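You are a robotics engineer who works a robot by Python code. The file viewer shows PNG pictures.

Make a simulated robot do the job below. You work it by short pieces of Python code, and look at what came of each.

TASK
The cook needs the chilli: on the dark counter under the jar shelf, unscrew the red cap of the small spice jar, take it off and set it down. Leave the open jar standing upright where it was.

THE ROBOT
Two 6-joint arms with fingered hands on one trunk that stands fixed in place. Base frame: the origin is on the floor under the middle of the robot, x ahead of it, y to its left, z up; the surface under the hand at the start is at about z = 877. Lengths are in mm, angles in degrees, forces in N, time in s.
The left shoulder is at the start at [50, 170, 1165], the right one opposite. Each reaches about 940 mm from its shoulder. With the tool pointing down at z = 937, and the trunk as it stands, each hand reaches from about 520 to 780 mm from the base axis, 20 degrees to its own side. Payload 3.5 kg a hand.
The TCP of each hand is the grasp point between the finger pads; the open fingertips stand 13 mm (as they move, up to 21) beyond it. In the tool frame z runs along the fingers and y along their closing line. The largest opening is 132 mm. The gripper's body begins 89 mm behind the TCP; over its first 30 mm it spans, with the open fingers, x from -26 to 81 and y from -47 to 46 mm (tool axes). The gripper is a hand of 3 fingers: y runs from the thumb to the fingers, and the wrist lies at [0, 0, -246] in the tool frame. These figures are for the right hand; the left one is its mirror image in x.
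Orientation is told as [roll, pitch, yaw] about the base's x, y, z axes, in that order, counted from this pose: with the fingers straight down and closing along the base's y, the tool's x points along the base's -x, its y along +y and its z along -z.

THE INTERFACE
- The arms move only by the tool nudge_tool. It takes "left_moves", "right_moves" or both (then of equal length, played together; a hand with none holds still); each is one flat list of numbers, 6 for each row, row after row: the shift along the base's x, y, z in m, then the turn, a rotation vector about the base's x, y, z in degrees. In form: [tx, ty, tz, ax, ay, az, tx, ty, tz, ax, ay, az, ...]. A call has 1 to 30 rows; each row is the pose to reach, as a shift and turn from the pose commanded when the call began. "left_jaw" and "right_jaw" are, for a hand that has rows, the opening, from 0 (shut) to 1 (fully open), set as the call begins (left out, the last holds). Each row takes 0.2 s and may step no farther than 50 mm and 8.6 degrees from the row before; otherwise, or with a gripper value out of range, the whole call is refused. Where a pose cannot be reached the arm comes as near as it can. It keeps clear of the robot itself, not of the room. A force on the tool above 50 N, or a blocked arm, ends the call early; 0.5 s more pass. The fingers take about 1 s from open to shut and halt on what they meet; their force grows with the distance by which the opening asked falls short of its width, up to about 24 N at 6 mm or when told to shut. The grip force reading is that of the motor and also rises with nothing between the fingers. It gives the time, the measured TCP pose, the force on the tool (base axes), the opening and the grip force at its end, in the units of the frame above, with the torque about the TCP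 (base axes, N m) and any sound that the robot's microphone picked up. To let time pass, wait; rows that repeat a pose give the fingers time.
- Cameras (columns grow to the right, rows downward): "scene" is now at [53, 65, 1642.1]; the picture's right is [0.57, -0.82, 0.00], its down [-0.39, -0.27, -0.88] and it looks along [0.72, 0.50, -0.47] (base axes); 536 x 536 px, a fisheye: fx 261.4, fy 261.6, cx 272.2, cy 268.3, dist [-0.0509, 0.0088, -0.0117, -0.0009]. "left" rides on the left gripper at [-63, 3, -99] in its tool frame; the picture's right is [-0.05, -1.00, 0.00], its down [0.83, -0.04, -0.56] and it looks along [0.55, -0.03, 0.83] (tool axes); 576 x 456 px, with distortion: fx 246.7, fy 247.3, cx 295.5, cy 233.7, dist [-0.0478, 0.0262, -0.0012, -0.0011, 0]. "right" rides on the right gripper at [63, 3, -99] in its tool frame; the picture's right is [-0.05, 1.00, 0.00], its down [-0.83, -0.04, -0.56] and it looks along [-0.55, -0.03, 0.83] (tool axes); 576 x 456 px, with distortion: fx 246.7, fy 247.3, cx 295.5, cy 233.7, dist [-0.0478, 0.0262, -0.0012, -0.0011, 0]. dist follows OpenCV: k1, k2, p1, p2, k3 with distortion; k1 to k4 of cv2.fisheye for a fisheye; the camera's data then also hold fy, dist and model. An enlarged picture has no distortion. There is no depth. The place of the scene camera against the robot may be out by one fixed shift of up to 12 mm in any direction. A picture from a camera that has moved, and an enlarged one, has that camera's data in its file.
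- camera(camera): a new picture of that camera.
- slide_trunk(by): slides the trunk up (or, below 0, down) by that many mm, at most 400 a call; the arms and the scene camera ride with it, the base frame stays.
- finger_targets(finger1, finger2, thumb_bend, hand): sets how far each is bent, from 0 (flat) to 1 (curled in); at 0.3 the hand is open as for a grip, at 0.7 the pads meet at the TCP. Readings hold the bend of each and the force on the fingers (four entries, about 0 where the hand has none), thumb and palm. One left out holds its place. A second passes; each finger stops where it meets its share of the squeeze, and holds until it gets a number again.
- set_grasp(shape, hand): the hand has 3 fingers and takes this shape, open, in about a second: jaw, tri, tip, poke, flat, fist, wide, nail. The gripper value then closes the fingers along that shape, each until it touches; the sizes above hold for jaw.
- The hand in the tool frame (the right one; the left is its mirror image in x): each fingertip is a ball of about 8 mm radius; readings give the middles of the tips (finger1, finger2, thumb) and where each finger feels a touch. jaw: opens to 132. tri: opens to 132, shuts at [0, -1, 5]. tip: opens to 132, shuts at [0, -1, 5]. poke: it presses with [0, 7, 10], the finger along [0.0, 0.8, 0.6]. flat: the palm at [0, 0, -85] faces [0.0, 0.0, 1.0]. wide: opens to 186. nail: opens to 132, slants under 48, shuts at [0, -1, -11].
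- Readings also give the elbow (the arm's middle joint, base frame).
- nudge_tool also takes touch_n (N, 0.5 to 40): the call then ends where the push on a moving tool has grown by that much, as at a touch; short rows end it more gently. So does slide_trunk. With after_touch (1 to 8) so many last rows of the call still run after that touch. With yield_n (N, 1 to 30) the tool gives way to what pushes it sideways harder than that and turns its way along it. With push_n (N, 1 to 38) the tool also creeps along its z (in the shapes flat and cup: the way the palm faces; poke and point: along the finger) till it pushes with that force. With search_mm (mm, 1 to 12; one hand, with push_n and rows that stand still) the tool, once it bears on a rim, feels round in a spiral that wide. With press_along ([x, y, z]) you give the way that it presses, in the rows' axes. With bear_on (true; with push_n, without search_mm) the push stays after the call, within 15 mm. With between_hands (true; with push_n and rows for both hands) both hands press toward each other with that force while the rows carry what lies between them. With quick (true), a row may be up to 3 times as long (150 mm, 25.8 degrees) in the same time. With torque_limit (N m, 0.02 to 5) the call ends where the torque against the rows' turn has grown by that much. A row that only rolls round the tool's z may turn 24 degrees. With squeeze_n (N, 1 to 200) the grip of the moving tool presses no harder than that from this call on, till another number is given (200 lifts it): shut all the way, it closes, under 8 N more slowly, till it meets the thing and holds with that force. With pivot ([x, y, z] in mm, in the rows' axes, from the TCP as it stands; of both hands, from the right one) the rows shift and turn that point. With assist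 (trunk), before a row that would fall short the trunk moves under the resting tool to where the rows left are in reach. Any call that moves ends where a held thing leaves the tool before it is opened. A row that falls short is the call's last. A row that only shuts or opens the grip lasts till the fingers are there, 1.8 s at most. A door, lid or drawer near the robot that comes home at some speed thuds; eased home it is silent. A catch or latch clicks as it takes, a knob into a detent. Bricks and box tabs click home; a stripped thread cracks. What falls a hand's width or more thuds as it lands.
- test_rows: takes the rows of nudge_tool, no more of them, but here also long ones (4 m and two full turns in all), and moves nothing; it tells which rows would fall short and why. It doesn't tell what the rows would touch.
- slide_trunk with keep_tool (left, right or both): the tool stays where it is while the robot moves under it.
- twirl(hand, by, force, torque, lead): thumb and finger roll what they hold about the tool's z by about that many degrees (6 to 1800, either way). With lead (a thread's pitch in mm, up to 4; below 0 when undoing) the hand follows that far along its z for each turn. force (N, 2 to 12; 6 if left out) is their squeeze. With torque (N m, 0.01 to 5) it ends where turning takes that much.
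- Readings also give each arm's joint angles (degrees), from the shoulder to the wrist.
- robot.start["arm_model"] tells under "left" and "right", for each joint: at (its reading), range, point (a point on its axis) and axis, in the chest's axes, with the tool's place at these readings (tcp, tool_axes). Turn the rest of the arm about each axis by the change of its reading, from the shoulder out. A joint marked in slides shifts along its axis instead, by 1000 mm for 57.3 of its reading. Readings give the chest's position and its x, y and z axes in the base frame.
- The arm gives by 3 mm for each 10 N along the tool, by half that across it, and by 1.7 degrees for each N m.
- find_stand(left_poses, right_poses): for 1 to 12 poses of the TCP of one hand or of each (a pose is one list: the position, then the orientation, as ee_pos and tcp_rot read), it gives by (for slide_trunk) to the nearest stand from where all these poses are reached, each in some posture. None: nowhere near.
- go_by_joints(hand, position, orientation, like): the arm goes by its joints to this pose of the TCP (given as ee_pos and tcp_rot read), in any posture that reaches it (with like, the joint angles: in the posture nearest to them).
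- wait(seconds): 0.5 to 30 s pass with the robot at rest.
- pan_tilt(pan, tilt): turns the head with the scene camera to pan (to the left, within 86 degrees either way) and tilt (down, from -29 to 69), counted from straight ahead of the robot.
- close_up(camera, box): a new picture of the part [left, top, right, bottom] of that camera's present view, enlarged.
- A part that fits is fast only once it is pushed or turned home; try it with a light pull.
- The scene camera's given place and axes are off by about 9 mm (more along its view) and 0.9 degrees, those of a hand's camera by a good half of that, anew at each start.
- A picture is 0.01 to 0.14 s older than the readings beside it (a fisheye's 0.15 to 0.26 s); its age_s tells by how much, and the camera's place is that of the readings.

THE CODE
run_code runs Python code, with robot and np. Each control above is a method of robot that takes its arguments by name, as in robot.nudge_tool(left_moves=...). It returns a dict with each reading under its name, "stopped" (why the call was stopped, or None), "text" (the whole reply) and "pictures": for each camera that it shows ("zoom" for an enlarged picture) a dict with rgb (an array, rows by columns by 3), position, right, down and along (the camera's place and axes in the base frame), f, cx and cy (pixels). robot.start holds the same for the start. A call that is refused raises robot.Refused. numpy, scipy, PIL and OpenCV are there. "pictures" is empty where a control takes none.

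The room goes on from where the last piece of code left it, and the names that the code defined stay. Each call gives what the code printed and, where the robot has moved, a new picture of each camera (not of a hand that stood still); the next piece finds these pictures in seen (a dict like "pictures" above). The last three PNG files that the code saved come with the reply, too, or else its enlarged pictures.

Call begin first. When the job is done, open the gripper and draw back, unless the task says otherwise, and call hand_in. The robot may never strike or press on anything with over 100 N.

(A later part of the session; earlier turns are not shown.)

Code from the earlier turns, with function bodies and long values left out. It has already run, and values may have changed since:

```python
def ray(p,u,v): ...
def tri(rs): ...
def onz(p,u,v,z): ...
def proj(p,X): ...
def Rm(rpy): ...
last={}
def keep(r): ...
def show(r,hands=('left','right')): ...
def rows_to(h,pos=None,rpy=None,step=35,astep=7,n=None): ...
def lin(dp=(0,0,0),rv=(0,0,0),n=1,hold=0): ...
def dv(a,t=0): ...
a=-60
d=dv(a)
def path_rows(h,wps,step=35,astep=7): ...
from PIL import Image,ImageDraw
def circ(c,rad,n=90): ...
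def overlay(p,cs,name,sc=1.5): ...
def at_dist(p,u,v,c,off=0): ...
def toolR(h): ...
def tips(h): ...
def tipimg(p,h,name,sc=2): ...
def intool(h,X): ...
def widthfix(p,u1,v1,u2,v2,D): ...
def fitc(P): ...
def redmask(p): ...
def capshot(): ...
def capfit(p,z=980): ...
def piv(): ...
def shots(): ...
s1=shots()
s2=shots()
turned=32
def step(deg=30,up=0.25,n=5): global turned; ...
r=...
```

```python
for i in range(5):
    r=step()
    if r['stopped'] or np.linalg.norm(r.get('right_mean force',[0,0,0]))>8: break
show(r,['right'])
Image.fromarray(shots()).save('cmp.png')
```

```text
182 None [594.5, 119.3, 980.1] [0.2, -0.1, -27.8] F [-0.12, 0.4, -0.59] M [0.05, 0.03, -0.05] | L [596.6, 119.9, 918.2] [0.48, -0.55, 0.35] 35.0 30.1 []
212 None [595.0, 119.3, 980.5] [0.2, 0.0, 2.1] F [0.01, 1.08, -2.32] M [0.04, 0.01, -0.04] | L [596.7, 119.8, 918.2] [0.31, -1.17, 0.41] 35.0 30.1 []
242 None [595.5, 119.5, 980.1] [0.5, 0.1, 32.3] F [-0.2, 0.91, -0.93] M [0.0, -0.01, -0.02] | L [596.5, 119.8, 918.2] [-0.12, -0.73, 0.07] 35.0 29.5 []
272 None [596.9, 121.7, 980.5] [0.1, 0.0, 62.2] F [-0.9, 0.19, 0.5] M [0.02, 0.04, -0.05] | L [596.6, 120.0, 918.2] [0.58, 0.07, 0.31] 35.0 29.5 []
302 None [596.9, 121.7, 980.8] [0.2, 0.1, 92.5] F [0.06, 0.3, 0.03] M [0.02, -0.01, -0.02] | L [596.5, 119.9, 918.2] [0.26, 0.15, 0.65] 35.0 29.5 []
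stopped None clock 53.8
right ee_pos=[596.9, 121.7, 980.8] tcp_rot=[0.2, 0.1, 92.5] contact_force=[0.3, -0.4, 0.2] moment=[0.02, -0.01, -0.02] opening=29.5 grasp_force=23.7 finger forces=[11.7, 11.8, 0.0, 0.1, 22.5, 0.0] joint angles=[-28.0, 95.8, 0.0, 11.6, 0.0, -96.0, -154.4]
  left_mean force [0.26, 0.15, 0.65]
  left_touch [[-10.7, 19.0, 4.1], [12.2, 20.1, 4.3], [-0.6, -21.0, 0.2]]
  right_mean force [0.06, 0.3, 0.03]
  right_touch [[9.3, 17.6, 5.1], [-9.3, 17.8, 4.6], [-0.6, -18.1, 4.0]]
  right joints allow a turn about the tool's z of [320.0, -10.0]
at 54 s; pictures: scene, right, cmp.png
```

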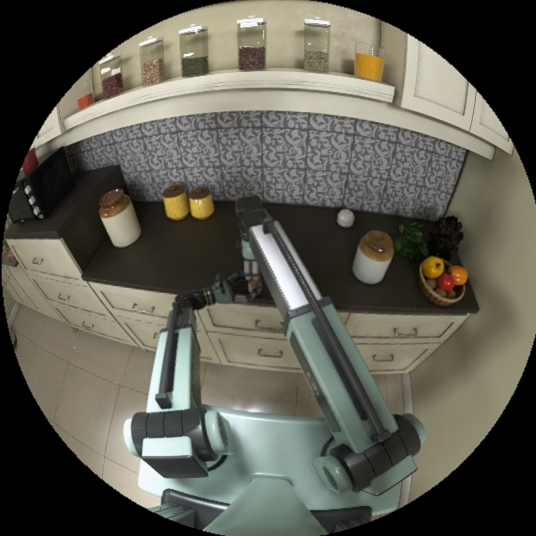

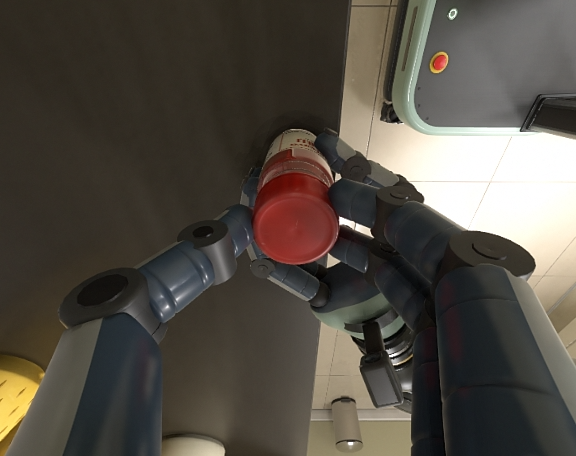

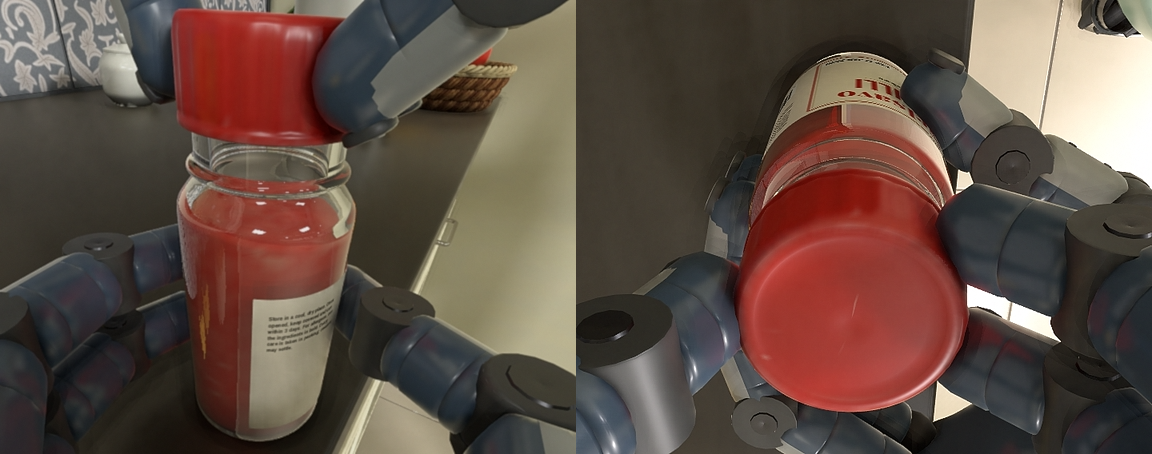

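```python
r=keep(robot.nudge_tool(right_moves=lin((0,0,2),n=4,hold=3),touch_n=3));show(r)
Image.fromarray(shots()).save('cmp.png')
```

```text
stopped None clock 55.4
left ee_pos=[596.5, 119.9, 918.2] tcp_rot=[-0.1, -85.1, -59.8] contact_force=[-0.7, -0.3, -0.5] moment=[0.0, -0.02, 0.04] opening=34.9 grasp_force=24.0 finger forces=[11.8, 11.9, 0.0, 0.0, 21.4, 0.0] joint angles=[20.9, 63.6, 0.0, 4.9, 89.6, -79.5, -26.0]
right ee_pos=[594.6, 119.9, 983.9] tcp_rot=[0.2, 0.1, 92.4] contact_force=[-0.3, 0.7, -0.4] moment=[0.01, 0.01, 0.0] opening=29.6 grasp_force=23.3 finger forces=[11.7, 11.9, 0.0, 0.1, 22.6, 0.0] joint angles=[-28.0, 96.0, 0.0, 11.6, 0.0, -96.2, -154.4]
  left_mean force [0.27, -0.12, 0.22]
  left_touch [[-11.5, 19.8, 3.7], [11.5, 19.3, 3.5], [-0.3, -20.4, 0.1]]
  right_mean force [-0.09, 0.22, 0.04]
  right_touch [[9.1, 17.6, 5.6], [-9.6, 17.9, 4.5], [-0.3, -17.7, 4.9]]
  right joints allow a turn about the tool's z of [320.0, -10.0]
at 56 s; pictures: scene, cmp.png
```

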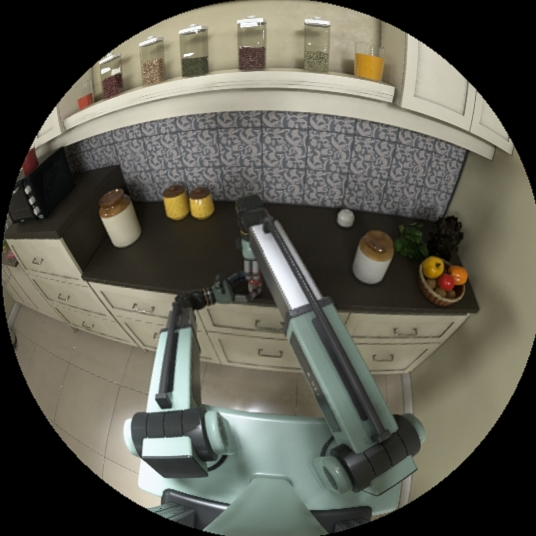

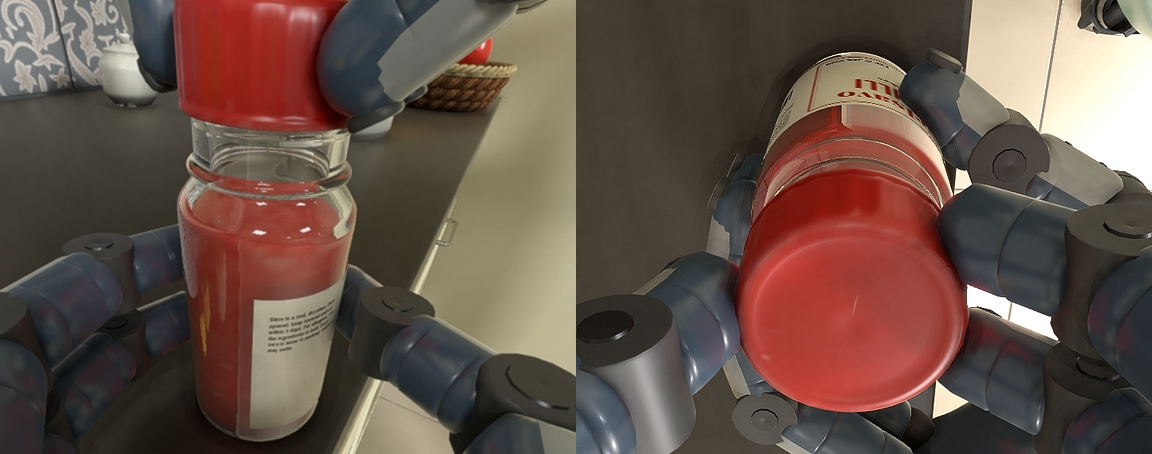

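```python
r=keep(robot.nudge_tool(right_moves=lin((0,0,15),n=10,hold=1),touch_n=3));show(r)
if not r['stopped']:
    r=keep(robot.nudge_tool(right_moves=lin((0,0,30),n=6,hold=1),touch_n=3));show(r)
r=robot.close_up(camera='left',box=[130,0,470,330])
```

```text
stopped None clock 58.0
left ee_pos=[596.5, 119.9, 918.1] tcp_rot=[-0.2, -84.9, -59.7] contact_force=[0.3, 0.3, 0.3] moment=[-0.04, -0.03, 0.01] opening=34.9 grasp_force=24.7 finger forces=[11.7, 12.0, 0.1, 0.0, 21.5, 0.1] joint angles=[20.9, 63.5, 0.0, 4.9, 89.6, -79.5, -26.0]
right ee_pos=[595.9, 121.3, 998.1] tcp_rot=[0.2, 0.1, 92.4] contact_force=[0.6, -1.1, 0.3] moment=[-0.01, 0.01, -0.01] opening=29.6 grasp_force=23.7 finger forces=[11.7, 11.8, 0.0, 0.0, 22.6, 0.0] joint angles=[-28.0, 97.4, 0.0, 11.7, 0.0, -97.6, -154.4]
  left_touch [[-11.3, 19.2, 3.8], [11.5, 20.1, 4.1], [-0.1, -20.9, 0.1]]
  right_touch [[8.5, 17.5, 4.9], [-9.5, 18.4, 5.3], [-0.2, -17.6, 3.6]]
  right joints allow a turn about the tool's z of [320.0, -10.0]
stopped None clock 59.8
left ee_pos=[596.5, 120.0, 918.1] tcp_rot=[-0.1, -85.0, -59.9] contact_force=[-0.3, 0.3, 0.5] moment=[0.01, -0.04, 0.01] opening=34.9 grasp_force=23.7 finger forces=[11.6, 12.0, 0.0, 0.0, 21.4, 0.1] joint angles=[20.9, 63.6, 0.0, 4.9, 89.6, -79.5, -26.0]
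right ee_pos=[595.7, 120.2, 1027.3] tcp_rot=[0.2, 0.1, 92.4] contact_force=[-0.3, 0.1, 0.1] moment=[-0.01, 0.0, 0.01] opening=29.6 grasp_force=23.9 finger forces=[11.8, 11.8, 0.0, 0.0, 22.6, 0.1] joint angles=[-28.0, 100.1, 0.0, 11.9, 0.0, -100.2, -154.4]
  left_touch [[-11.7, 20.1, 3.1], [12.7, 19.4, 5.0], [0.2, -21.3, 0.2]]
  right_touch [[8.7, 18.3, 4.9], [-8.4, 17.8, 5.3], [0.2, -17.7, 4.3]]
  right joints allow a turn about the tool's z of [320.0, -10.0]
at 60 s; pictures: scene, right, 107_zoom.png
```

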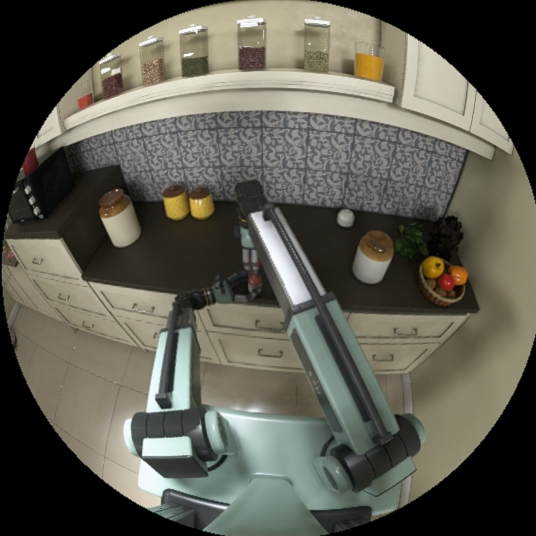

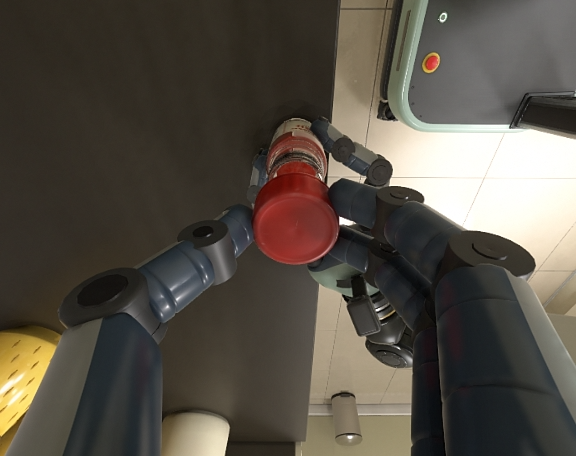

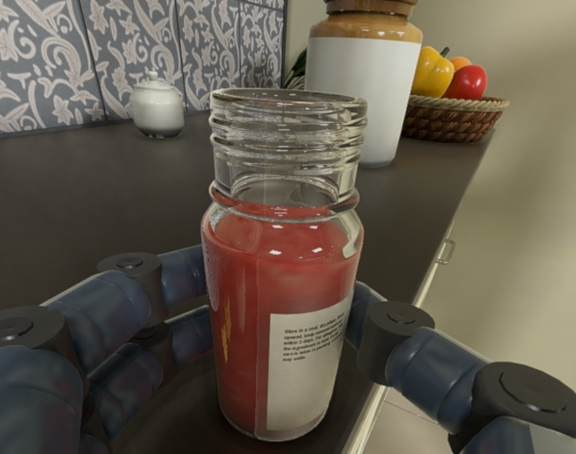

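```python
rows=path_rows('right',[([655,5,1027],[0,0,60]),([655,5,915],[0,0,60])],step=20)
print(robot.test_rows(right_moves=rows)['text'])
r=keep(robot.nudge_tool(right_moves=rows+rows[-6:]));show(r)
r=robot.close_up(camera='scene',box=[225,215,355,335])
```

```text
every row is in reach
right fingertips at the last pose, as now bent (base frame): [[630.0, 7.0, 911.0], [642.0, 27.0, 911.0], [676.0, -6.0, 912.0]]
stopped None clock 63.0
left ee_pos=[596.5, 119.9, 918.1] tcp_rot=[-0.1, -85.0, -59.8] contact_force=[1.0, -0.1, -0.1] moment=[-0.03, -0.03, -0.01] opening=34.8 grasp_force=24.3 finger forces=[11.6, 12.0, 0.0, 0.0, 21.5, 0.0] joint angles=[20.9, 63.6, 0.0, 4.9, 89.6, -79.5, -26.0]
right ee_pos=[655.7, 5.7, 914.7] tcp_rot=[0.0, 0.1, 59.9] contact_force=[-0.4, 0.6, 0.0] moment=[-0.01, 0.01, 0.01] opening=29.6 grasp_force=23.6 finger forces=[11.9, 11.9, 0.0, 0.0, 22.6, 0.0] joint angles=[-16.1, 89.8, 0.0, 12.1, 0.0, -90.0, -133.8]
  left_touch [[-10.8, 19.7, 4.0], [12.3, 20.1, 4.1], [-0.1, -21.7, -0.1]]
  right_touch [[8.9, 18.0, 5.1], [-8.7, 18.5, 4.5], [-0.2, -18.0, 4.4]]
  right joints allow a turn about the tool's z of [300.0, -30.0]
at 63 s; pictures: scene, right, 111_zoom.png
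```

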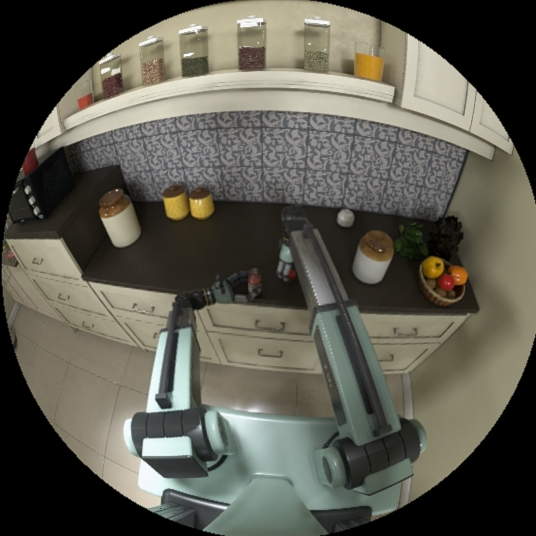

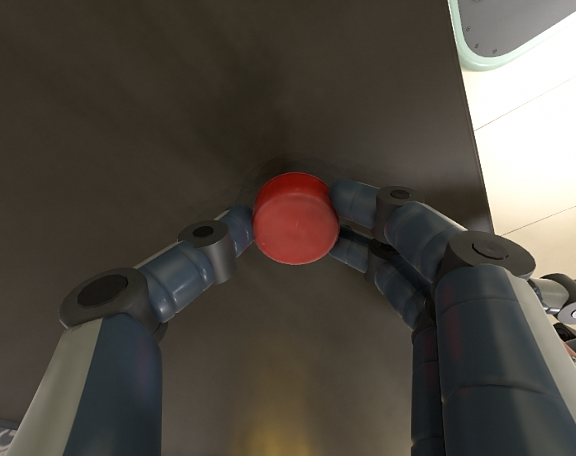

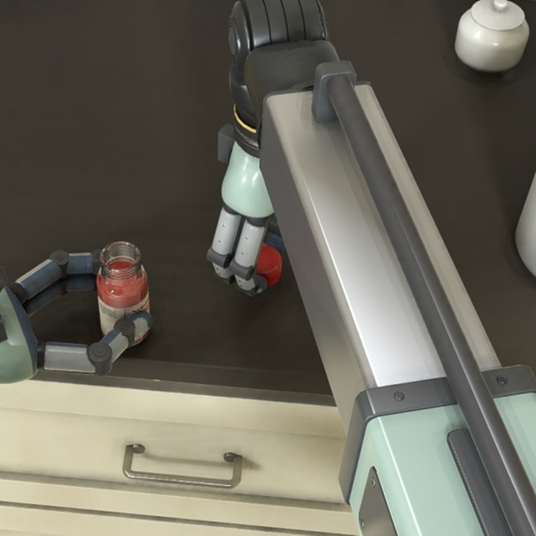

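```python
r=keep(robot.nudge_tool(right_moves=lin((0,0,-14),n=4),touch_n=2));show(r,['right'])
if not r['stopped']:
    r=keep(robot.nudge_tool(right_moves=lin((0,0,-18),n=18),touch_n=2));show(r,['right'])
r=keep(robot.wait(seconds=0.5));show(r,['right'])
```

```text
stopped None clock 64.3
right ee_pos=[655.4, 5.4, 901.7] tcp_rot=[0.0, 0.1, 59.9] contact_force=[-0.4, 0.1, -0.4] moment=[0.01, 0.01, 0.02] opening=30.0 grasp_force=24.6 finger forces=[12.1, 12.3, 0.1, 0.0, 23.2, 0.1] joint angles=[-16.1, 88.6, 0.0, 12.1, 0.0, -88.7, -133.8]
  left_touch [[-11.5, 20.0, 4.2], [11.8, 19.5, 3.9], [0.3, -20.9, -0.1]]
  right_touch [[8.7, 18.5, 5.2], [-8.5, 17.6, 4.8], [-0.4, -17.9, 4.3]]
  right joints allow a turn about the tool's z of [300.0, -30.0]
stopped stopped in row 13 (right hand): the force on the tool changed by as much as was asked; the commanded pose now lies on the row's line, as far along as the tool got clock 67.4
right ee_pos=[654.0, 5.1, 892.9] tcp_rot=[0.0, 0.1, 59.9] contact_force=[1.4, -1.0, 0.7] moment=[0.02, 0.0, -0.01] opening=30.2 grasp_force=24.2 finger forces=[12.5, 12.5, 0.1, 0.0, 23.8, 0.0] joint angles=[-16.1, 87.7, 0.0, 12.1, 0.0, -87.8, -133.7]
  left_touch [[-10.8, 20.8, 4.1], [11.9, 21.2, 4.0], [-0.4, -21.0, 0.0]]
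  right_touch [[9.5, 18.1, 4.5], [-8.8, 18.3, 5.3], [0.0, -18.3, 4.0]]
  right joints allow a turn about the tool's z of [300.0, -30.0]
  stopped in row 13 (right hand) the force on the tool changed by as much as was asked; the commanded pose now lies on the row's line, as far along as the tool got
stopped None clock 67.9
right ee_pos=[655.2, 4.5, 891.1] tcp_rot=[0.0, 0.1, 59.9] contact_force=[-0.2, -0.2, 0.6] moment=[-0.02, -0.01, -0.03] opening=30.2 grasp_force=24.2 finger forces=[12.5, 12.6, 0.1, 0.0, 23.7, 0.0] joint angles=[-16.1, 87.7, 0.0, 12.0, 0.0, -87.8, -133.8]
  left_mean force [0.15, 0.1, 0.25]
  left_touch [[-11.1, 20.2, 3.2], [11.6, 19.4, 4.3], [-0.8, -21.5, 0.0]]
  right_mean force [0.17, -0.03, 0.0]
  right_touch [[8.6, 17.7, 5.5], [-8.7, 18.1, 5.4], [-0.2, -18.1, 3.7]]
at 68 s; pictures: scene, right
```

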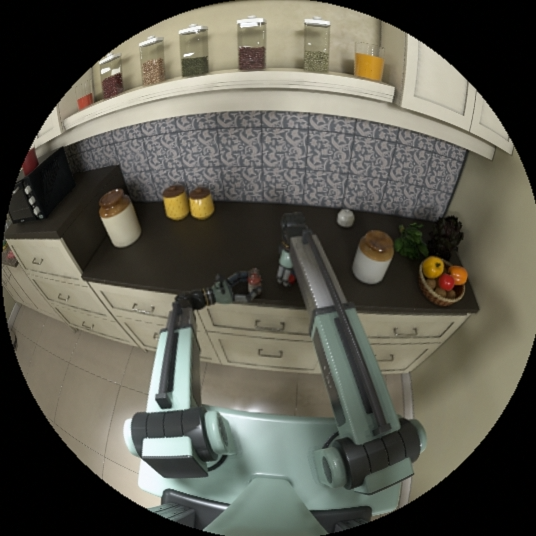

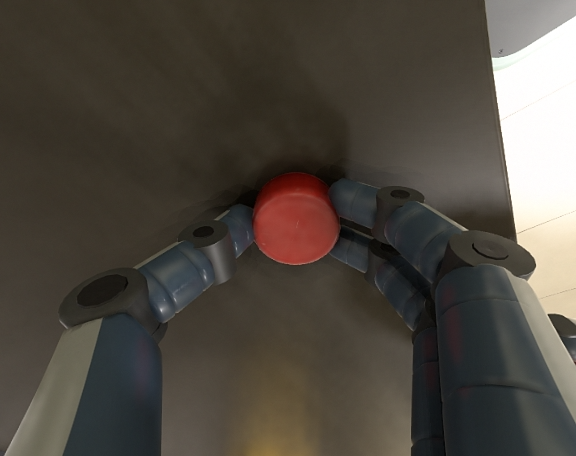

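```python
for i in range(5):
    r=keep(robot.nudge_tool(right_moves=lin((0,0,-0.8),n=1,hold=3)))
    print(r['right_ee_pos'],r.get('right_mean force'),r['right_finger forces'],r['right_moment'])
    if r['right_mean force'][2]>1.2: break
```

```text
[655.5, 4.7, 890.8] [-0.35, -0.37, 1.71] [12.7, 12.4, 0.0, 0.0, 23.9, 0.0] [-0.02, 0.0, 0.01]
at 69 s; pictures: scene
```

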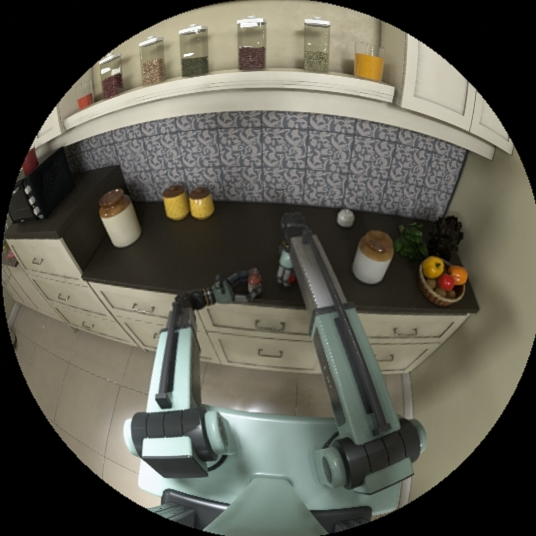

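```python
r=keep(robot.nudge_tool(right_moves=lin((0,0,0.7),n=1,hold=3),right_jaw=0.35));show(r,['right'])
r=keep(robot.nudge_tool(right_moves=lin((0,0,30),n=6)));show(r,['right'])
r=keep(robot.nudge_tool(right_moves=lin((0,0,110),n=5,hold=1),right_jaw=1));show(r)
r=robot.close_up(camera='left',box=[130,20,470,350])
```

```text
stopped None clock 70.3
right ee_pos=[654.2, 5.7, 892.2] tcp_rot=[0.0, 0.1, 59.9] contact_force=[0.7, -0.8, -0.2] moment=[0.0, -0.02, -0.02] opening=46.9 grasp_force=0.1 finger forces=[0.0, 0.1, 0.0, 0.1, 0.1, 0.1] joint angles=[-16.1, 87.7, 0.0, 12.1, 0.0, -87.8, -133.8]
  left_mean force [-0.23, 0.19, -0.01]
  left_touch [[-10.5, 19.3, 3.7], [12.5, 20.7, 4.4], [0.2, -20.0, 0.7]]
  right_mean force [-0.27, 0.05, 0.06]
  right joints allow a turn about the tool's z of [300.0, -30.0]
stopped None clock 72.2
right ee_pos=[654.1, 4.6, 922.3] tcp_rot=[0.0, 0.1, 59.9] contact_force=[-0.2, -0.5, 0.4] moment=[0.01, 0.03, 0.02] opening=46.9 grasp_force=0.1 finger forces=[0.0, 0.0, 0.1, 0.0, 0.0, 0.1] joint angles=[-16.1, 90.3, 0.0, 12.0, 0.0, -90.5, -133.8]
  left_touch [[-11.8, 20.9, 4.2], [11.6, 20.0, 3.5], [0.2, -21.7, -0.1]]
  right joints allow a turn about the tool's z of [300.0, -30.0]
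stopped None clock 74.2
left ee_pos=[596.5, 119.9, 918.2] tcp_rot=[-0.1, -84.9, -59.7] contact_force=[-0.4, 0.9, 0.2] moment=[-0.04, -0.04, -0.01] opening=34.8 grasp_force=24.3 finger forces=[11.7, 12.1, 0.1, 0.0, 21.4, 0.1] joint angles=[20.9, 63.6, 0.0, 4.9, 89.6, -79.5, -26.0]
right ee_pos=[654.4, 5.2, 1031.5] tcp_rot=[0.0, 0.1, 59.9] contact_force=[0.1, -0.5, -0.7] moment=[-0.01, 0.0, 0.01] opening=131.6 grasp_force=0.1 finger forces=[0.0, 0.1, 0.0, 0.0, 0.1, 0.0] joint angles=[-16.1, 100.2, 0.0, 12.6, 0.0, -100.3, -133.8]
  left_touch [[-11.5, 19.9, 4.0], [12.1, 20.2, 4.0], [0.3, -21.3, 0.4]]
  right joints allow a turn about the tool's z of [300.0, -30.0]
at 74 s; pictures: scene, right, 122_zoom.png
```

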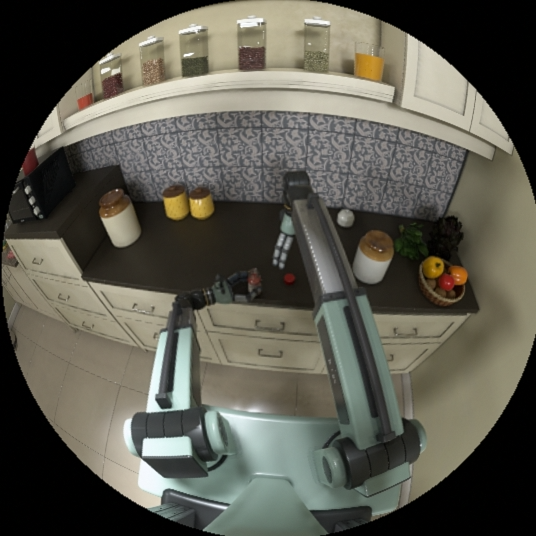

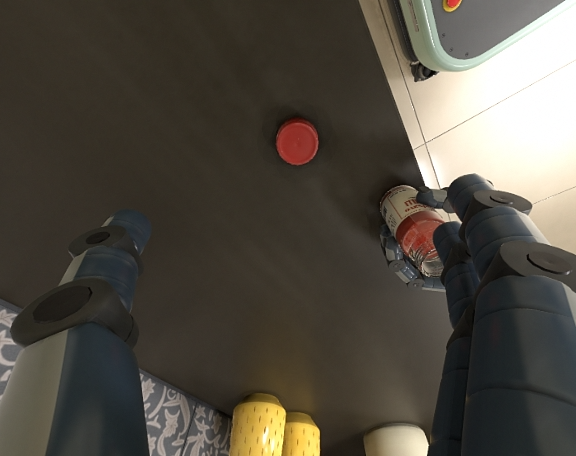

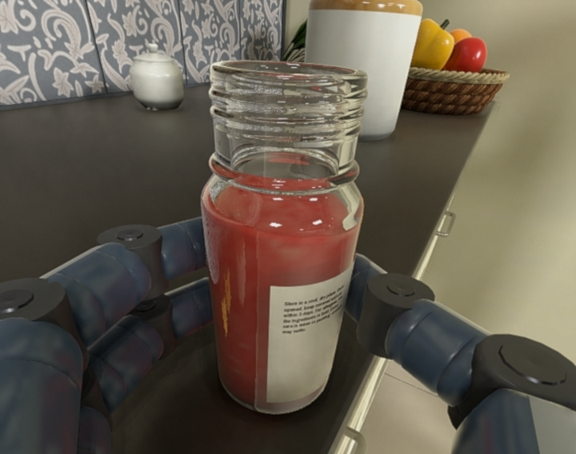

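```python
r=keep(robot.nudge_tool(left_moves=lin(n=3),left_jaw=0,squeeze_n=4));show(r,['left'])
r=keep(robot.nudge_tool(left_moves=lin(n=4),left_jaw=0.4));show(r,['left'])
r=keep(robot.nudge_tool(left_moves=lin(n=4),left_jaw=0.85,squeeze_n=200));show(r,['left'])
```

```text
stopped None clock 75.4
left ee_pos=[596.5, 120.0, 918.2] tcp_rot=[-0.1, -84.8, -59.7] contact_force=[0.4, 0.4, 0.4] moment=[-0.03, -0.01, 0.02] opening=35.4 grasp_force=4.0 finger forces=[2.7, 3.1, 0.0, 0.0, 5.0, 0.0] joint angles=[20.9, 63.6, 0.0, 4.9, 89.5, -79.5, -26.0]
  left_mean force [-0.4, 0.17, 0.18]
  left_touch [[-11.1, 20.2, 3.7], [12.0, 19.6, 4.1], [0.4, -20.7, -0.5]]
  right_mean force [-0.01, 0.13, -0.06]
  left joints allow a turn about the tool's z of [140.0, -190.0]
stopped None clock 77.1
left ee_pos=[596.5, 119.9, 918.2] tcp_rot=[-0.2, -84.9, -59.6] contact_force=[0.2, -0.1, 0.5] moment=[0.02, 0.04, 0.03] opening=52.3 grasp_force=0.0 finger forces=[0.0, 0.1, 0.1, 0.1, 0.0, 0.0] joint angles=[20.9, 63.6, 0.0, 4.9, 89.5, -79.5, -26.0]
  left_mean force [0.17, 0.18, -0.11]
  right_mean force [0.0, 0.01, 0.06]
  left joints allow a turn about the tool's z of [140.0, -190.0]
stopped None clock 78.9
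left ee_pos=[596.5, 119.9, 918.2] tcp_rot=[-0.2, -84.9, -59.6] contact_force=[0.2, 0.3, -0.4] moment=[0.02, 0.01, -0.01] opening=111.8 grasp_force=0.0 finger forces=[0.0, 0.1, 0.1, 0.0, 0.1, 0.0] joint angles=[20.9, 63.6, 0.0, 4.9, 89.5, -79.5, -26.0]
  left_mean force [0.25, -0.07, -0.07]
  right_mean force [-0.1, 0.01, 0.01]
  left joints allow a turn about the tool's z of [140.0, -190.0]
at 79 s; pictures: scene, left
```

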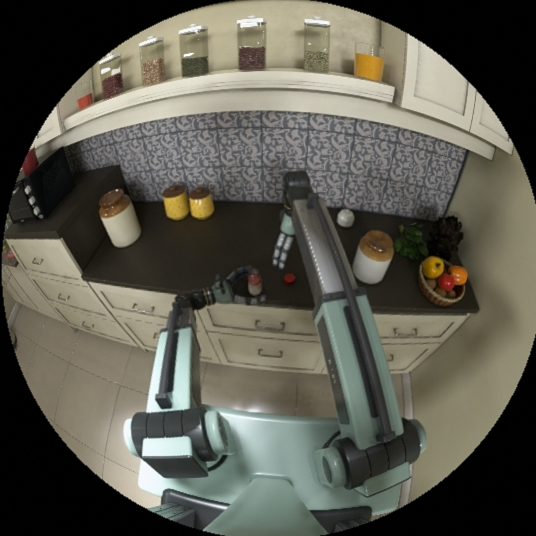

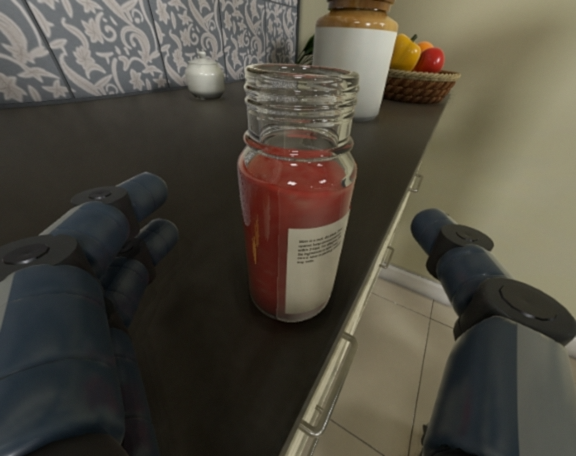

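```python
p=np.array(last['left_ee_pos'])
rows=path_rows('left',[(p-70*d+[0,0,5],[0,-85,a]),(p-135*d+[0,0,45],[0,-85,a])],step=15)
print(robot.test_rows(left_moves=rows)['text'])
r=keep(robot.nudge_tool(left_moves=rows));show(r,['left'])
rows=path_rows('right',[([600,-80,1140],[0,0,0])],step=20)
print(robot.test_rows(right_moves=rows)['text'])
r=keep(robot.nudge_tool(right_moves=rows));show(r,['right'])
r=keep(robot.nudge_tool(left_moves=lin(n=3),left_jaw=1))
r=keep(robot.wait(seconds=2))
zf=robot.close_up(camera='left',box=[180,70,380,230])['pictures']['zoom']
zg=robot.close_up(camera='scene',box=[225,235,315,325])['pictures']['zoom']
pr=robot.camera(camera='right')['pictures']['right']
overlay(zf,[([595,118,877],20),([595,118,980],18)],'f1.png',1)
Image.fromarray(zg['rgb']).save('f2.png')
```

```text
every row is in reach
left fingertips at the last pose, as now bent (base frame): [[587.0, 263.0, 974.0], [586.0, 264.0, 950.0], [474.0, 200.0, 962.0]]
stopped None clock 81.6
left ee_pos=[529.3, 234.9, 961.9] tcp_rot=[-0.1, -84.8, -59.7] contact_force=[-0.8, -0.2, 0.1] moment=[0.01, 0.0, 0.01] opening=111.8 grasp_force=0.1 finger forces=[0.0, 0.0, 0.1, 0.0, 0.0, 0.0] joint angles=[38.0, 68.3, 0.0, 3.7, 82.3, -95.4, -22.5]
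  left joints allow a turn about the tool's z of [150.0, -190.0]
every row is in reach
right fingertips at the last pose, as now bent (base frame): [[589.0, -6.0, 1135.0], [613.0, -6.0, 1135.0], [600.0, -155.0, 1136.0]]
stopped None clock 83.8
right ee_pos=[600.3, -79.1, 1140.5] tcp_rot=[0.1, -0.2, 0.0] contact_force=[-0.4, 1.0, 0.0] moment=[-0.01, 0.01, 0.01] opening=131.6 grasp_force=0.1 finger forces=[0.1, 0.0, 0.1, 0.0, 0.0, 0.0] joint angles=[-9.3, 111.8, 0.0, 10.3, 0.0, -111.4, -80.6]
  right joints allow a turn about the tool's z of [250.0, -90.0]
at 87 s; pictures: scene, right, left, f1.png, f2.png
```

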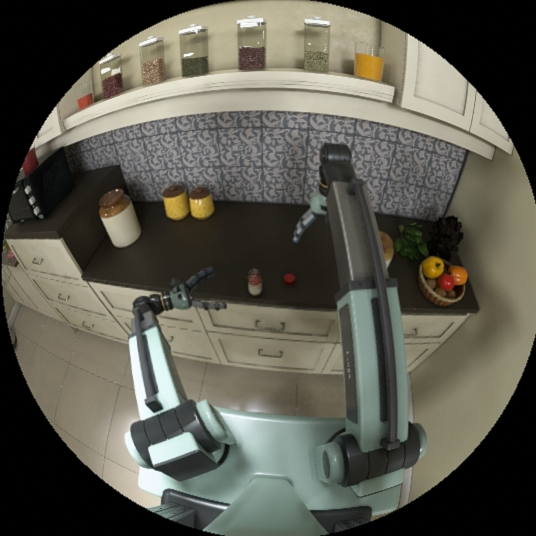

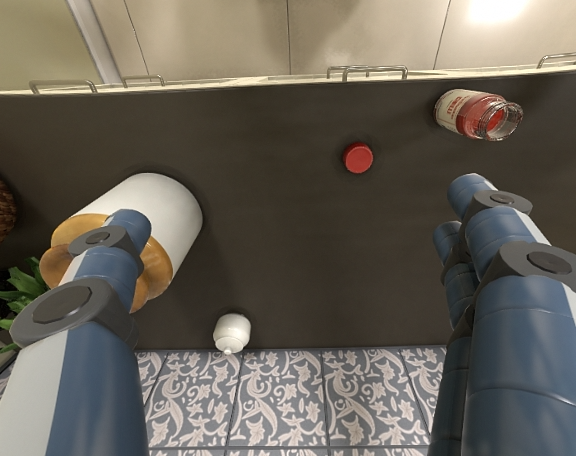

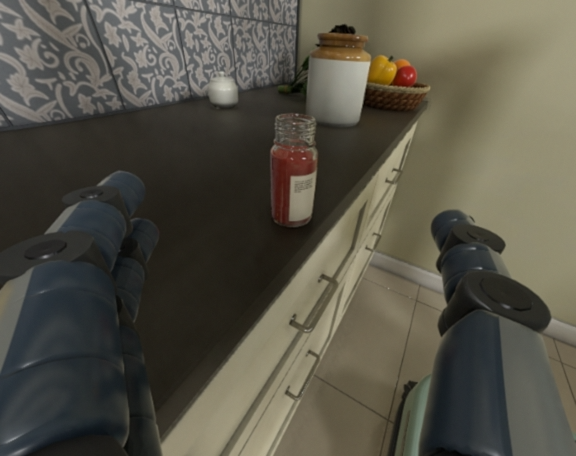

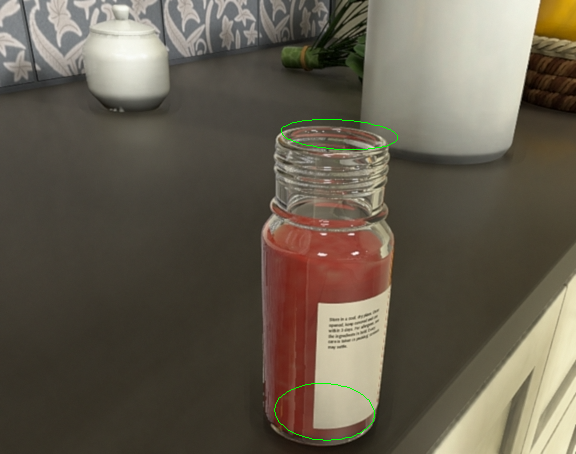

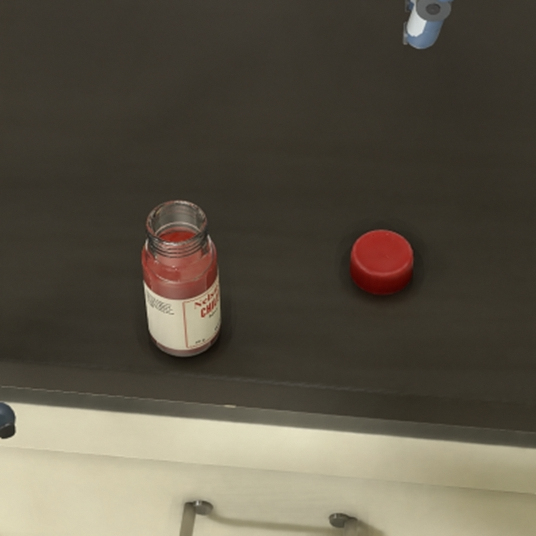

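Request:
hand_in()

```text
Handed in.
```

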